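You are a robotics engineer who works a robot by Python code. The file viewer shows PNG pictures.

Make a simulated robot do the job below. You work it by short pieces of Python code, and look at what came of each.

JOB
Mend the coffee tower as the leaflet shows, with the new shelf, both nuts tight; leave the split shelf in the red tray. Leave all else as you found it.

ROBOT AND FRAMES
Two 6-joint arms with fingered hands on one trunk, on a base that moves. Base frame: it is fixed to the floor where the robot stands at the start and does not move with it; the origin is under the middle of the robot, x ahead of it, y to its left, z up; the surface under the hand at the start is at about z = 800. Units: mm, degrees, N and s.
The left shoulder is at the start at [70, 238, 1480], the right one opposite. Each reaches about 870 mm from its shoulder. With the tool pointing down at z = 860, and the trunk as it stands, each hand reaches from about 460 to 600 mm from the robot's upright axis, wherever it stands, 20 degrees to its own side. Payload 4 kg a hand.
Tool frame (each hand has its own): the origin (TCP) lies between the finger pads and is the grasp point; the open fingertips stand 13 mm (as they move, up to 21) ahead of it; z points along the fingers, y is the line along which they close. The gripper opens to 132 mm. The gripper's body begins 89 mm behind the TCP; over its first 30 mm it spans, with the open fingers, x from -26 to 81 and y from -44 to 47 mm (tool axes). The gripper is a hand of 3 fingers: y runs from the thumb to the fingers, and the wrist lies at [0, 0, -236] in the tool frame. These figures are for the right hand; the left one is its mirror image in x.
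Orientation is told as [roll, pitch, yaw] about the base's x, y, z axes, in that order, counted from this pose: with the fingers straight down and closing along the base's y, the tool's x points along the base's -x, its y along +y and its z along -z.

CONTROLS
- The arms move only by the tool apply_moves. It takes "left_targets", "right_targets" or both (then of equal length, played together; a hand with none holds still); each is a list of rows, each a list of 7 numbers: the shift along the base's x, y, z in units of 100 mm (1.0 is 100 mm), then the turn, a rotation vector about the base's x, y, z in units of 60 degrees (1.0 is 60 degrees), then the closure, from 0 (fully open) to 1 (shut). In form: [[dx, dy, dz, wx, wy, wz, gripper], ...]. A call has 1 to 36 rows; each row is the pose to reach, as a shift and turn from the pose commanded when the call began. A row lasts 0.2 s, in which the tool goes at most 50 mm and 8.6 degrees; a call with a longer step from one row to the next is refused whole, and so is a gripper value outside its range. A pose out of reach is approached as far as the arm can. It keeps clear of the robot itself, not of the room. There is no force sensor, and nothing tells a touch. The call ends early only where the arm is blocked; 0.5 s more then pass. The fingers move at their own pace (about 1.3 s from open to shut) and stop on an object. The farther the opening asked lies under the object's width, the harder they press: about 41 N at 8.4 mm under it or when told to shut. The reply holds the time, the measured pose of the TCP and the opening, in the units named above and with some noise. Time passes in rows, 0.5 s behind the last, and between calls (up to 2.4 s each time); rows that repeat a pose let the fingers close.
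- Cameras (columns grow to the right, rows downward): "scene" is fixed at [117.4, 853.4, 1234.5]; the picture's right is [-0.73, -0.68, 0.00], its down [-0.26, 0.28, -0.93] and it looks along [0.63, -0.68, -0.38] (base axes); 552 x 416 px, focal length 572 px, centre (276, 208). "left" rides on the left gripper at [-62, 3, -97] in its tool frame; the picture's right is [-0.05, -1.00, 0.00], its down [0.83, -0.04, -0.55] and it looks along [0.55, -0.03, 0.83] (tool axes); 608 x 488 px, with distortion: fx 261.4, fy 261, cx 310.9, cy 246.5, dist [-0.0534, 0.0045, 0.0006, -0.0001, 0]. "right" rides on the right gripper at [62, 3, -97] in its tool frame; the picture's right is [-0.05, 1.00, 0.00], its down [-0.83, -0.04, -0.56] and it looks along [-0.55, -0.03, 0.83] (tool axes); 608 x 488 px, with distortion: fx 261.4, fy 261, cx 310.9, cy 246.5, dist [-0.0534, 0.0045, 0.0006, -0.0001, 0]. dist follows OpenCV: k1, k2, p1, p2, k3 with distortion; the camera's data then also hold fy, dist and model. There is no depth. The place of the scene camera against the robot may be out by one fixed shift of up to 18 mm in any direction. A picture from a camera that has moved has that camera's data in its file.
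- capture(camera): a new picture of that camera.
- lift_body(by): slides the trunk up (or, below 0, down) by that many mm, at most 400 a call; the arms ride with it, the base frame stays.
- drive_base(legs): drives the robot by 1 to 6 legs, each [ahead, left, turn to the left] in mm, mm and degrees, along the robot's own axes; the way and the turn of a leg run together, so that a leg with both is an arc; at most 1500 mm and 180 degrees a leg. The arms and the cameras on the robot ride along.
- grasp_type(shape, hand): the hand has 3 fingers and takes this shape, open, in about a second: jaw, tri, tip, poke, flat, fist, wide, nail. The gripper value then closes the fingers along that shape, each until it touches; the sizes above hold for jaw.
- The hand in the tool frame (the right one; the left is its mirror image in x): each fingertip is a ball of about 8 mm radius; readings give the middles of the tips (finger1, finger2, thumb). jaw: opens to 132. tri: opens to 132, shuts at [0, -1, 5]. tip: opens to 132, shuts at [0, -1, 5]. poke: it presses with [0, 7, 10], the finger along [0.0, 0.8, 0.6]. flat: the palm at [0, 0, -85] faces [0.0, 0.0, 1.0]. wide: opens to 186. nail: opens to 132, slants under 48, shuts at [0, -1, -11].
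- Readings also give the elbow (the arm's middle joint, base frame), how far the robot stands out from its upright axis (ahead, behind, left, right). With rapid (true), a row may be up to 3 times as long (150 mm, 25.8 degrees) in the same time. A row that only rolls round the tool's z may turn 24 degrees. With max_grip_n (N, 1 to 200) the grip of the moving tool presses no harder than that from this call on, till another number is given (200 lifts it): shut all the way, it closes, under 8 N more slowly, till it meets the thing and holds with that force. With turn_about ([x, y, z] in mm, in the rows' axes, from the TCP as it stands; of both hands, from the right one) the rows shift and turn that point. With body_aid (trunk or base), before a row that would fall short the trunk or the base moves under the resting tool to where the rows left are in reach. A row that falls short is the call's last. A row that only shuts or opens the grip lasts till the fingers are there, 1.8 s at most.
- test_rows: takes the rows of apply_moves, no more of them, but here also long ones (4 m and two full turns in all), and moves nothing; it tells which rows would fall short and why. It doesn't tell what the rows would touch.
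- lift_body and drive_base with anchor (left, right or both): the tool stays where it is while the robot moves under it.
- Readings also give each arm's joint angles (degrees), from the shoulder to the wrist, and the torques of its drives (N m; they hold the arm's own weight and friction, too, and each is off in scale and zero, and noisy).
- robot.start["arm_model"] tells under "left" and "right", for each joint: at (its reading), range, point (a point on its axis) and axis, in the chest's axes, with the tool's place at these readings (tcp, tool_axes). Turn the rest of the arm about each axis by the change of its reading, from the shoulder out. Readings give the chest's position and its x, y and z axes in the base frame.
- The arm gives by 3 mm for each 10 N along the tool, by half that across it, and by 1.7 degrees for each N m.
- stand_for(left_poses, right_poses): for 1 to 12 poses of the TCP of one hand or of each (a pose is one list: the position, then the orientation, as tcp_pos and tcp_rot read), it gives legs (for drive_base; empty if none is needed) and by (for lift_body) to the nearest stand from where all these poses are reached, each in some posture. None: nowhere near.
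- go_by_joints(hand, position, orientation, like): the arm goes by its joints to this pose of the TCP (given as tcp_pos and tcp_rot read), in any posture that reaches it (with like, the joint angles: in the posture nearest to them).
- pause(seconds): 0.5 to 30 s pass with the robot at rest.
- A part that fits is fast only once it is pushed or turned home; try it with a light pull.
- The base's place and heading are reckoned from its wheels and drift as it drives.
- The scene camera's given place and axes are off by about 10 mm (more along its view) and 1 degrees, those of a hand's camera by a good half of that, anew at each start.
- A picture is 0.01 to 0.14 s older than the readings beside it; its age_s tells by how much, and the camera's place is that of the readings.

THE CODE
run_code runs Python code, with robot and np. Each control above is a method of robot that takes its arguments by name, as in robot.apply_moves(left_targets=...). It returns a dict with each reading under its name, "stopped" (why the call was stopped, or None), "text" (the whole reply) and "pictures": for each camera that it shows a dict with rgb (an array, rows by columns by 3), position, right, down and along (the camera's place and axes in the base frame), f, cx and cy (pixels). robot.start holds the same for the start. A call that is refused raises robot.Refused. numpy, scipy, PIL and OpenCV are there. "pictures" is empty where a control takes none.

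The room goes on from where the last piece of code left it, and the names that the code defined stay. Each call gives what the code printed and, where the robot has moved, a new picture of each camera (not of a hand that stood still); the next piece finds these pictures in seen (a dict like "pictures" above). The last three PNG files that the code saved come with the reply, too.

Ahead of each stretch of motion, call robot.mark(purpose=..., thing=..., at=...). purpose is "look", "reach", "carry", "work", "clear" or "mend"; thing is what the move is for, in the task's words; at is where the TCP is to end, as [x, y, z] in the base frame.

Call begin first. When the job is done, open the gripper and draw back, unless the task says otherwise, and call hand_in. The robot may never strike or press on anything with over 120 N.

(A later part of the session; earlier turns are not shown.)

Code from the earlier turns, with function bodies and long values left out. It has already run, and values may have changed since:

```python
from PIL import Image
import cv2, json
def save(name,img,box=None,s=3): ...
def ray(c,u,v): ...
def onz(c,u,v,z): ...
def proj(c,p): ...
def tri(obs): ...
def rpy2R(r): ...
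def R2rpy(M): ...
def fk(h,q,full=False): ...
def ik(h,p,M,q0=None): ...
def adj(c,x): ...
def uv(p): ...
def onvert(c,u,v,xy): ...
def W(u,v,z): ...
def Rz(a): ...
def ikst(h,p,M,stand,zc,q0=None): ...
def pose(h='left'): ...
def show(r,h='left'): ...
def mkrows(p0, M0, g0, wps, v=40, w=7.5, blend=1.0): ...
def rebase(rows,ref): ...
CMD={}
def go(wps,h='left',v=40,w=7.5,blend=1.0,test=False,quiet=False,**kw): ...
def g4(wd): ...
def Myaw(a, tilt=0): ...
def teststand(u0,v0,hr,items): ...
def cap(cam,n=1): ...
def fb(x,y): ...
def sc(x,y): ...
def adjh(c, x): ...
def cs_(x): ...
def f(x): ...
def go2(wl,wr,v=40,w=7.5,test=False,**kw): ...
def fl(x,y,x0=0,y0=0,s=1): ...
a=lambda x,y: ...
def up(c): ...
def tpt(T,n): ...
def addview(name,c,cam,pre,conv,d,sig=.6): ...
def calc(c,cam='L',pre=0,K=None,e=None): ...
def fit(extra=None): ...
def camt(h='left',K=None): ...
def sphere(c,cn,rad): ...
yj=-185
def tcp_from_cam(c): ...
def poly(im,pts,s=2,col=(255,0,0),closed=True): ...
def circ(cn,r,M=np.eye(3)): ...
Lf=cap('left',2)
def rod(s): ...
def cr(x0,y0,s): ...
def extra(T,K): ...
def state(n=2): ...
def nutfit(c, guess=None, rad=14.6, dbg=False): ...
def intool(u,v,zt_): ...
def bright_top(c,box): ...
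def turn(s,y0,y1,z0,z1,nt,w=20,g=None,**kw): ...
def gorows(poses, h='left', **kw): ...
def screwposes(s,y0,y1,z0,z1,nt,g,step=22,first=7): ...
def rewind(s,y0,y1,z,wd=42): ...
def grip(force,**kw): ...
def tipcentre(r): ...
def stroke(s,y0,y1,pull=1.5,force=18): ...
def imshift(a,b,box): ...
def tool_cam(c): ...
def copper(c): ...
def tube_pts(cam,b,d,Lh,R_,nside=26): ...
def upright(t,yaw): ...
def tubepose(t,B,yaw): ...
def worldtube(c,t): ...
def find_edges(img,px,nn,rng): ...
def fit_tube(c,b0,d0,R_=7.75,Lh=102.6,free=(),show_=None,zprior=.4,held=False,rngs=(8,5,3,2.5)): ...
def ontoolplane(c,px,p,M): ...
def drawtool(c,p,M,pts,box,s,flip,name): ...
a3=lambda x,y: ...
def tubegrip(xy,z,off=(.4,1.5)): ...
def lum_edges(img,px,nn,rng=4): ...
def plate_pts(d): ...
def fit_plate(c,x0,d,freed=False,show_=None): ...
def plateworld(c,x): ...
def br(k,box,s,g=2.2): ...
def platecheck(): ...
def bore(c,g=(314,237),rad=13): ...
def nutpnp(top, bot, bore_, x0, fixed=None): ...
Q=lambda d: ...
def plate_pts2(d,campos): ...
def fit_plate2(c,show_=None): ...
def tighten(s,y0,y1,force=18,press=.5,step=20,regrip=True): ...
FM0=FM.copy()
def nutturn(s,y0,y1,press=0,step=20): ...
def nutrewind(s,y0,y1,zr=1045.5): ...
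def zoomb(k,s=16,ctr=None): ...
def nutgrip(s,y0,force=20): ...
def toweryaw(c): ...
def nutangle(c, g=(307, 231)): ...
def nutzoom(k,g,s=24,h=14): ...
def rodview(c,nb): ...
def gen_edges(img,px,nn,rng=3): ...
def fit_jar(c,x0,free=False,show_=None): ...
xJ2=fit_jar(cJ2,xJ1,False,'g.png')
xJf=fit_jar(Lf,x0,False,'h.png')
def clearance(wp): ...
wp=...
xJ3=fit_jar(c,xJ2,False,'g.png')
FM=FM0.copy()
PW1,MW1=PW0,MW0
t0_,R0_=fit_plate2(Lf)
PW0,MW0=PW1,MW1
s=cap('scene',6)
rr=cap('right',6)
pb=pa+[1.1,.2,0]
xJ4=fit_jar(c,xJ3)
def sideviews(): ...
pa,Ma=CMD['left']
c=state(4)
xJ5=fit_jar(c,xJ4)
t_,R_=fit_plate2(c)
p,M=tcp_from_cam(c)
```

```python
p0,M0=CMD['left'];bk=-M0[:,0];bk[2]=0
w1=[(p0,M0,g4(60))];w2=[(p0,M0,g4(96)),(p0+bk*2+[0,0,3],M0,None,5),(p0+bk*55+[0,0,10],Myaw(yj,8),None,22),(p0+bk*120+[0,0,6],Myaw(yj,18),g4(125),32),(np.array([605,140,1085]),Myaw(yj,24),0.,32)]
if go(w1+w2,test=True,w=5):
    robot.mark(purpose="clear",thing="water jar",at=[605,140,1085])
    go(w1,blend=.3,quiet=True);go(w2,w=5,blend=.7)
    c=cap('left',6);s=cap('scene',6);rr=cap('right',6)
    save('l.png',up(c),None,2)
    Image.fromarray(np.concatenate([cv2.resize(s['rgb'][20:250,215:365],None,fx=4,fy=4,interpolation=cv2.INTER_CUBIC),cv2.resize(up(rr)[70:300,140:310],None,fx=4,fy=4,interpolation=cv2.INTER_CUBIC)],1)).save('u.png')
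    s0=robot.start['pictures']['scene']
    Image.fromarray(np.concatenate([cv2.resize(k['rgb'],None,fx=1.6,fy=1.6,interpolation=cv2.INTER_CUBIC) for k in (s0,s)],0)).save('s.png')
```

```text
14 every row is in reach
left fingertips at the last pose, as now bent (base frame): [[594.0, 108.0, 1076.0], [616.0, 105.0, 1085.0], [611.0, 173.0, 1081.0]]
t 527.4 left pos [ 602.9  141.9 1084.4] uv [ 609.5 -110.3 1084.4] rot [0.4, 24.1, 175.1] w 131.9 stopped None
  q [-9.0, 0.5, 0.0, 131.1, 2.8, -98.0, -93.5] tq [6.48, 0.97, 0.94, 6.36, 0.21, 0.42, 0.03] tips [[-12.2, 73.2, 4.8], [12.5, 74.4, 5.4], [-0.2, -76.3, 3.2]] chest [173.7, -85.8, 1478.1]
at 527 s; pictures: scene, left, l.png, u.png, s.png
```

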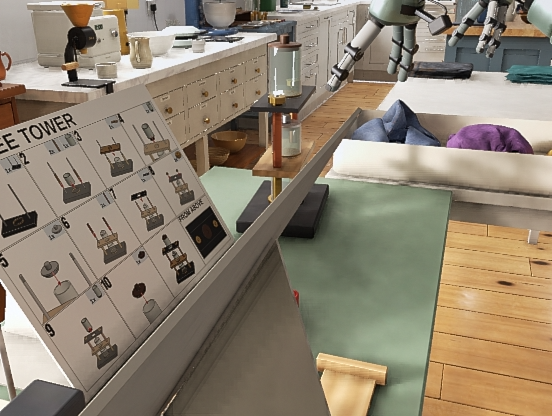

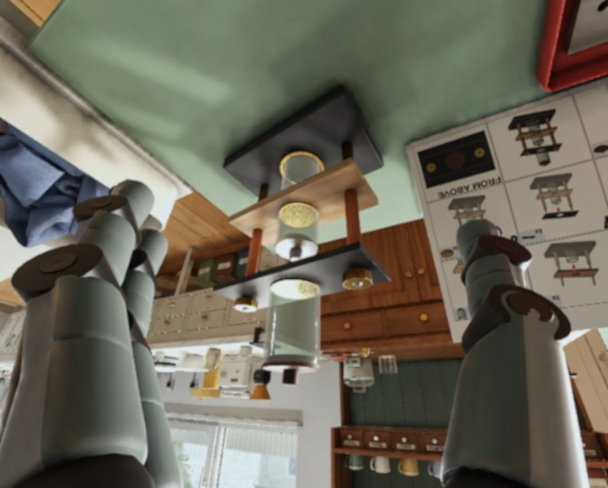

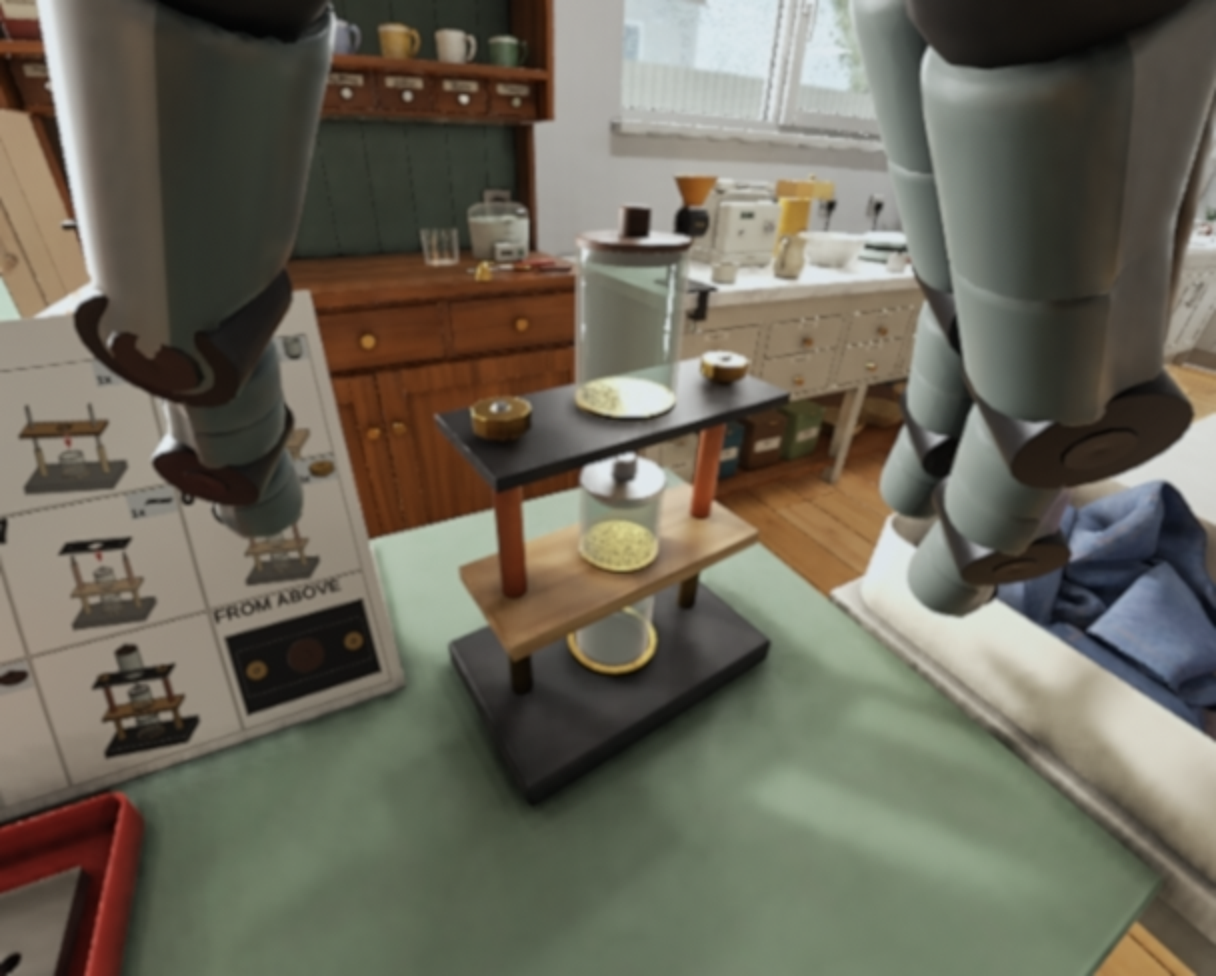

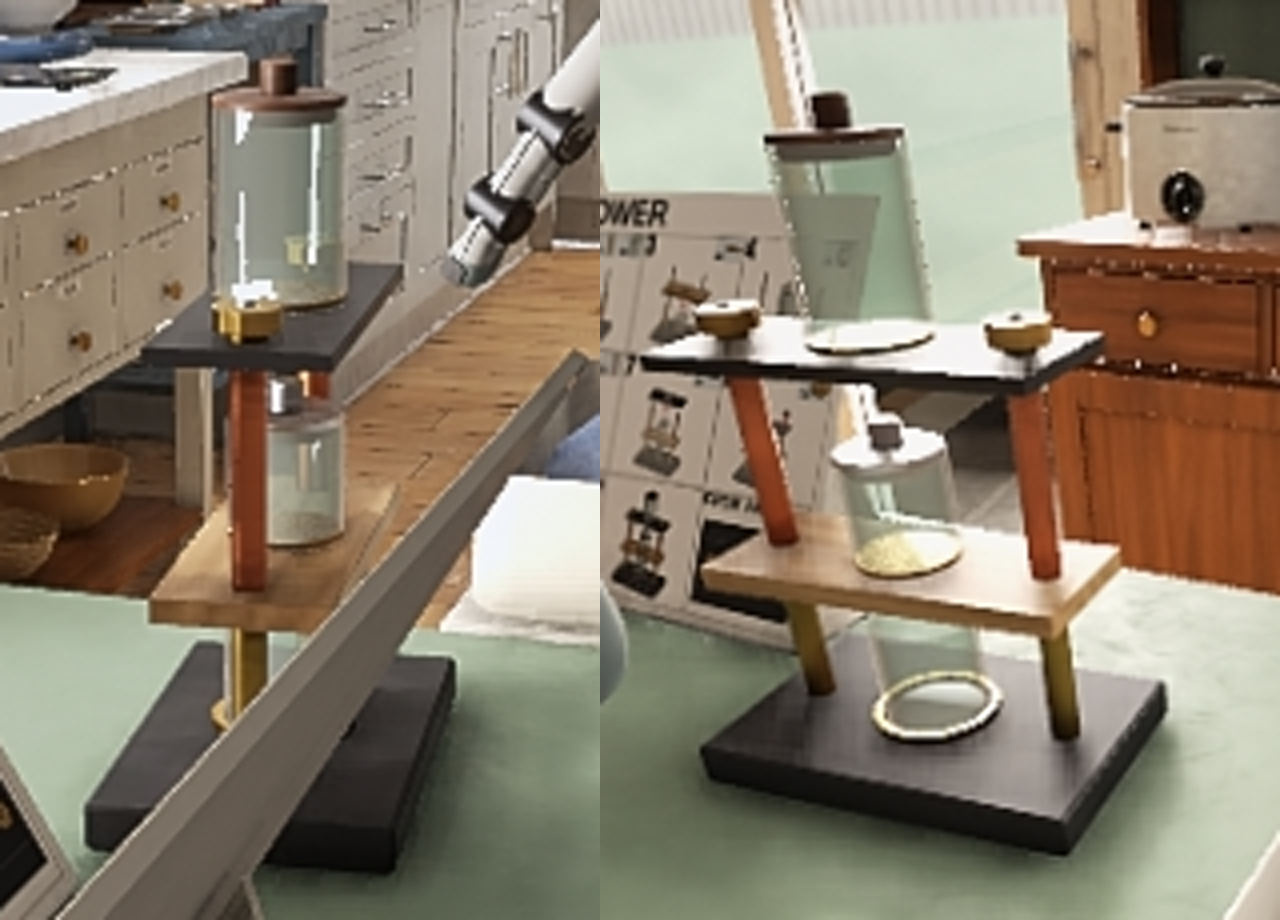

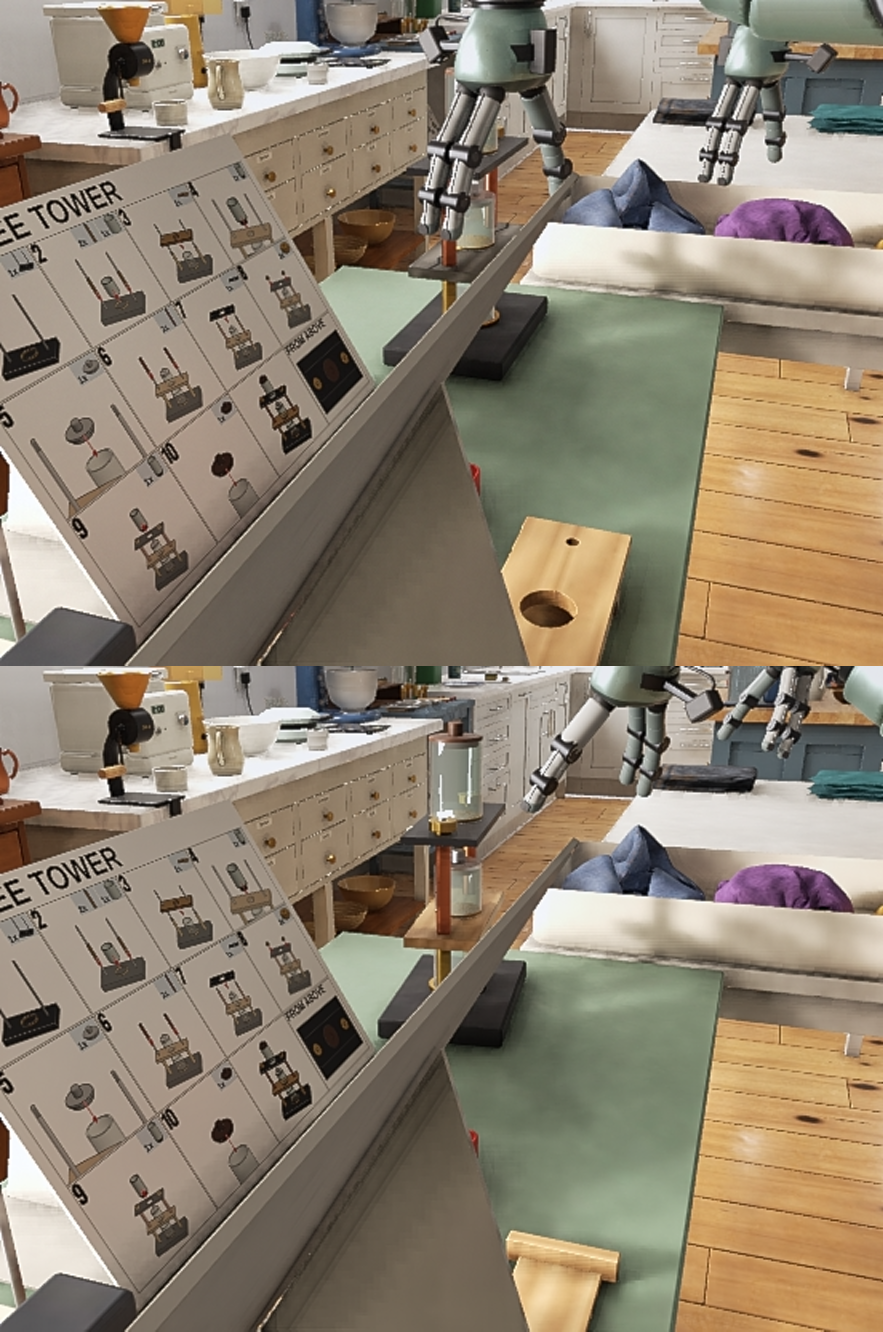

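Request:
hand_in()

```text
Handed in.
```

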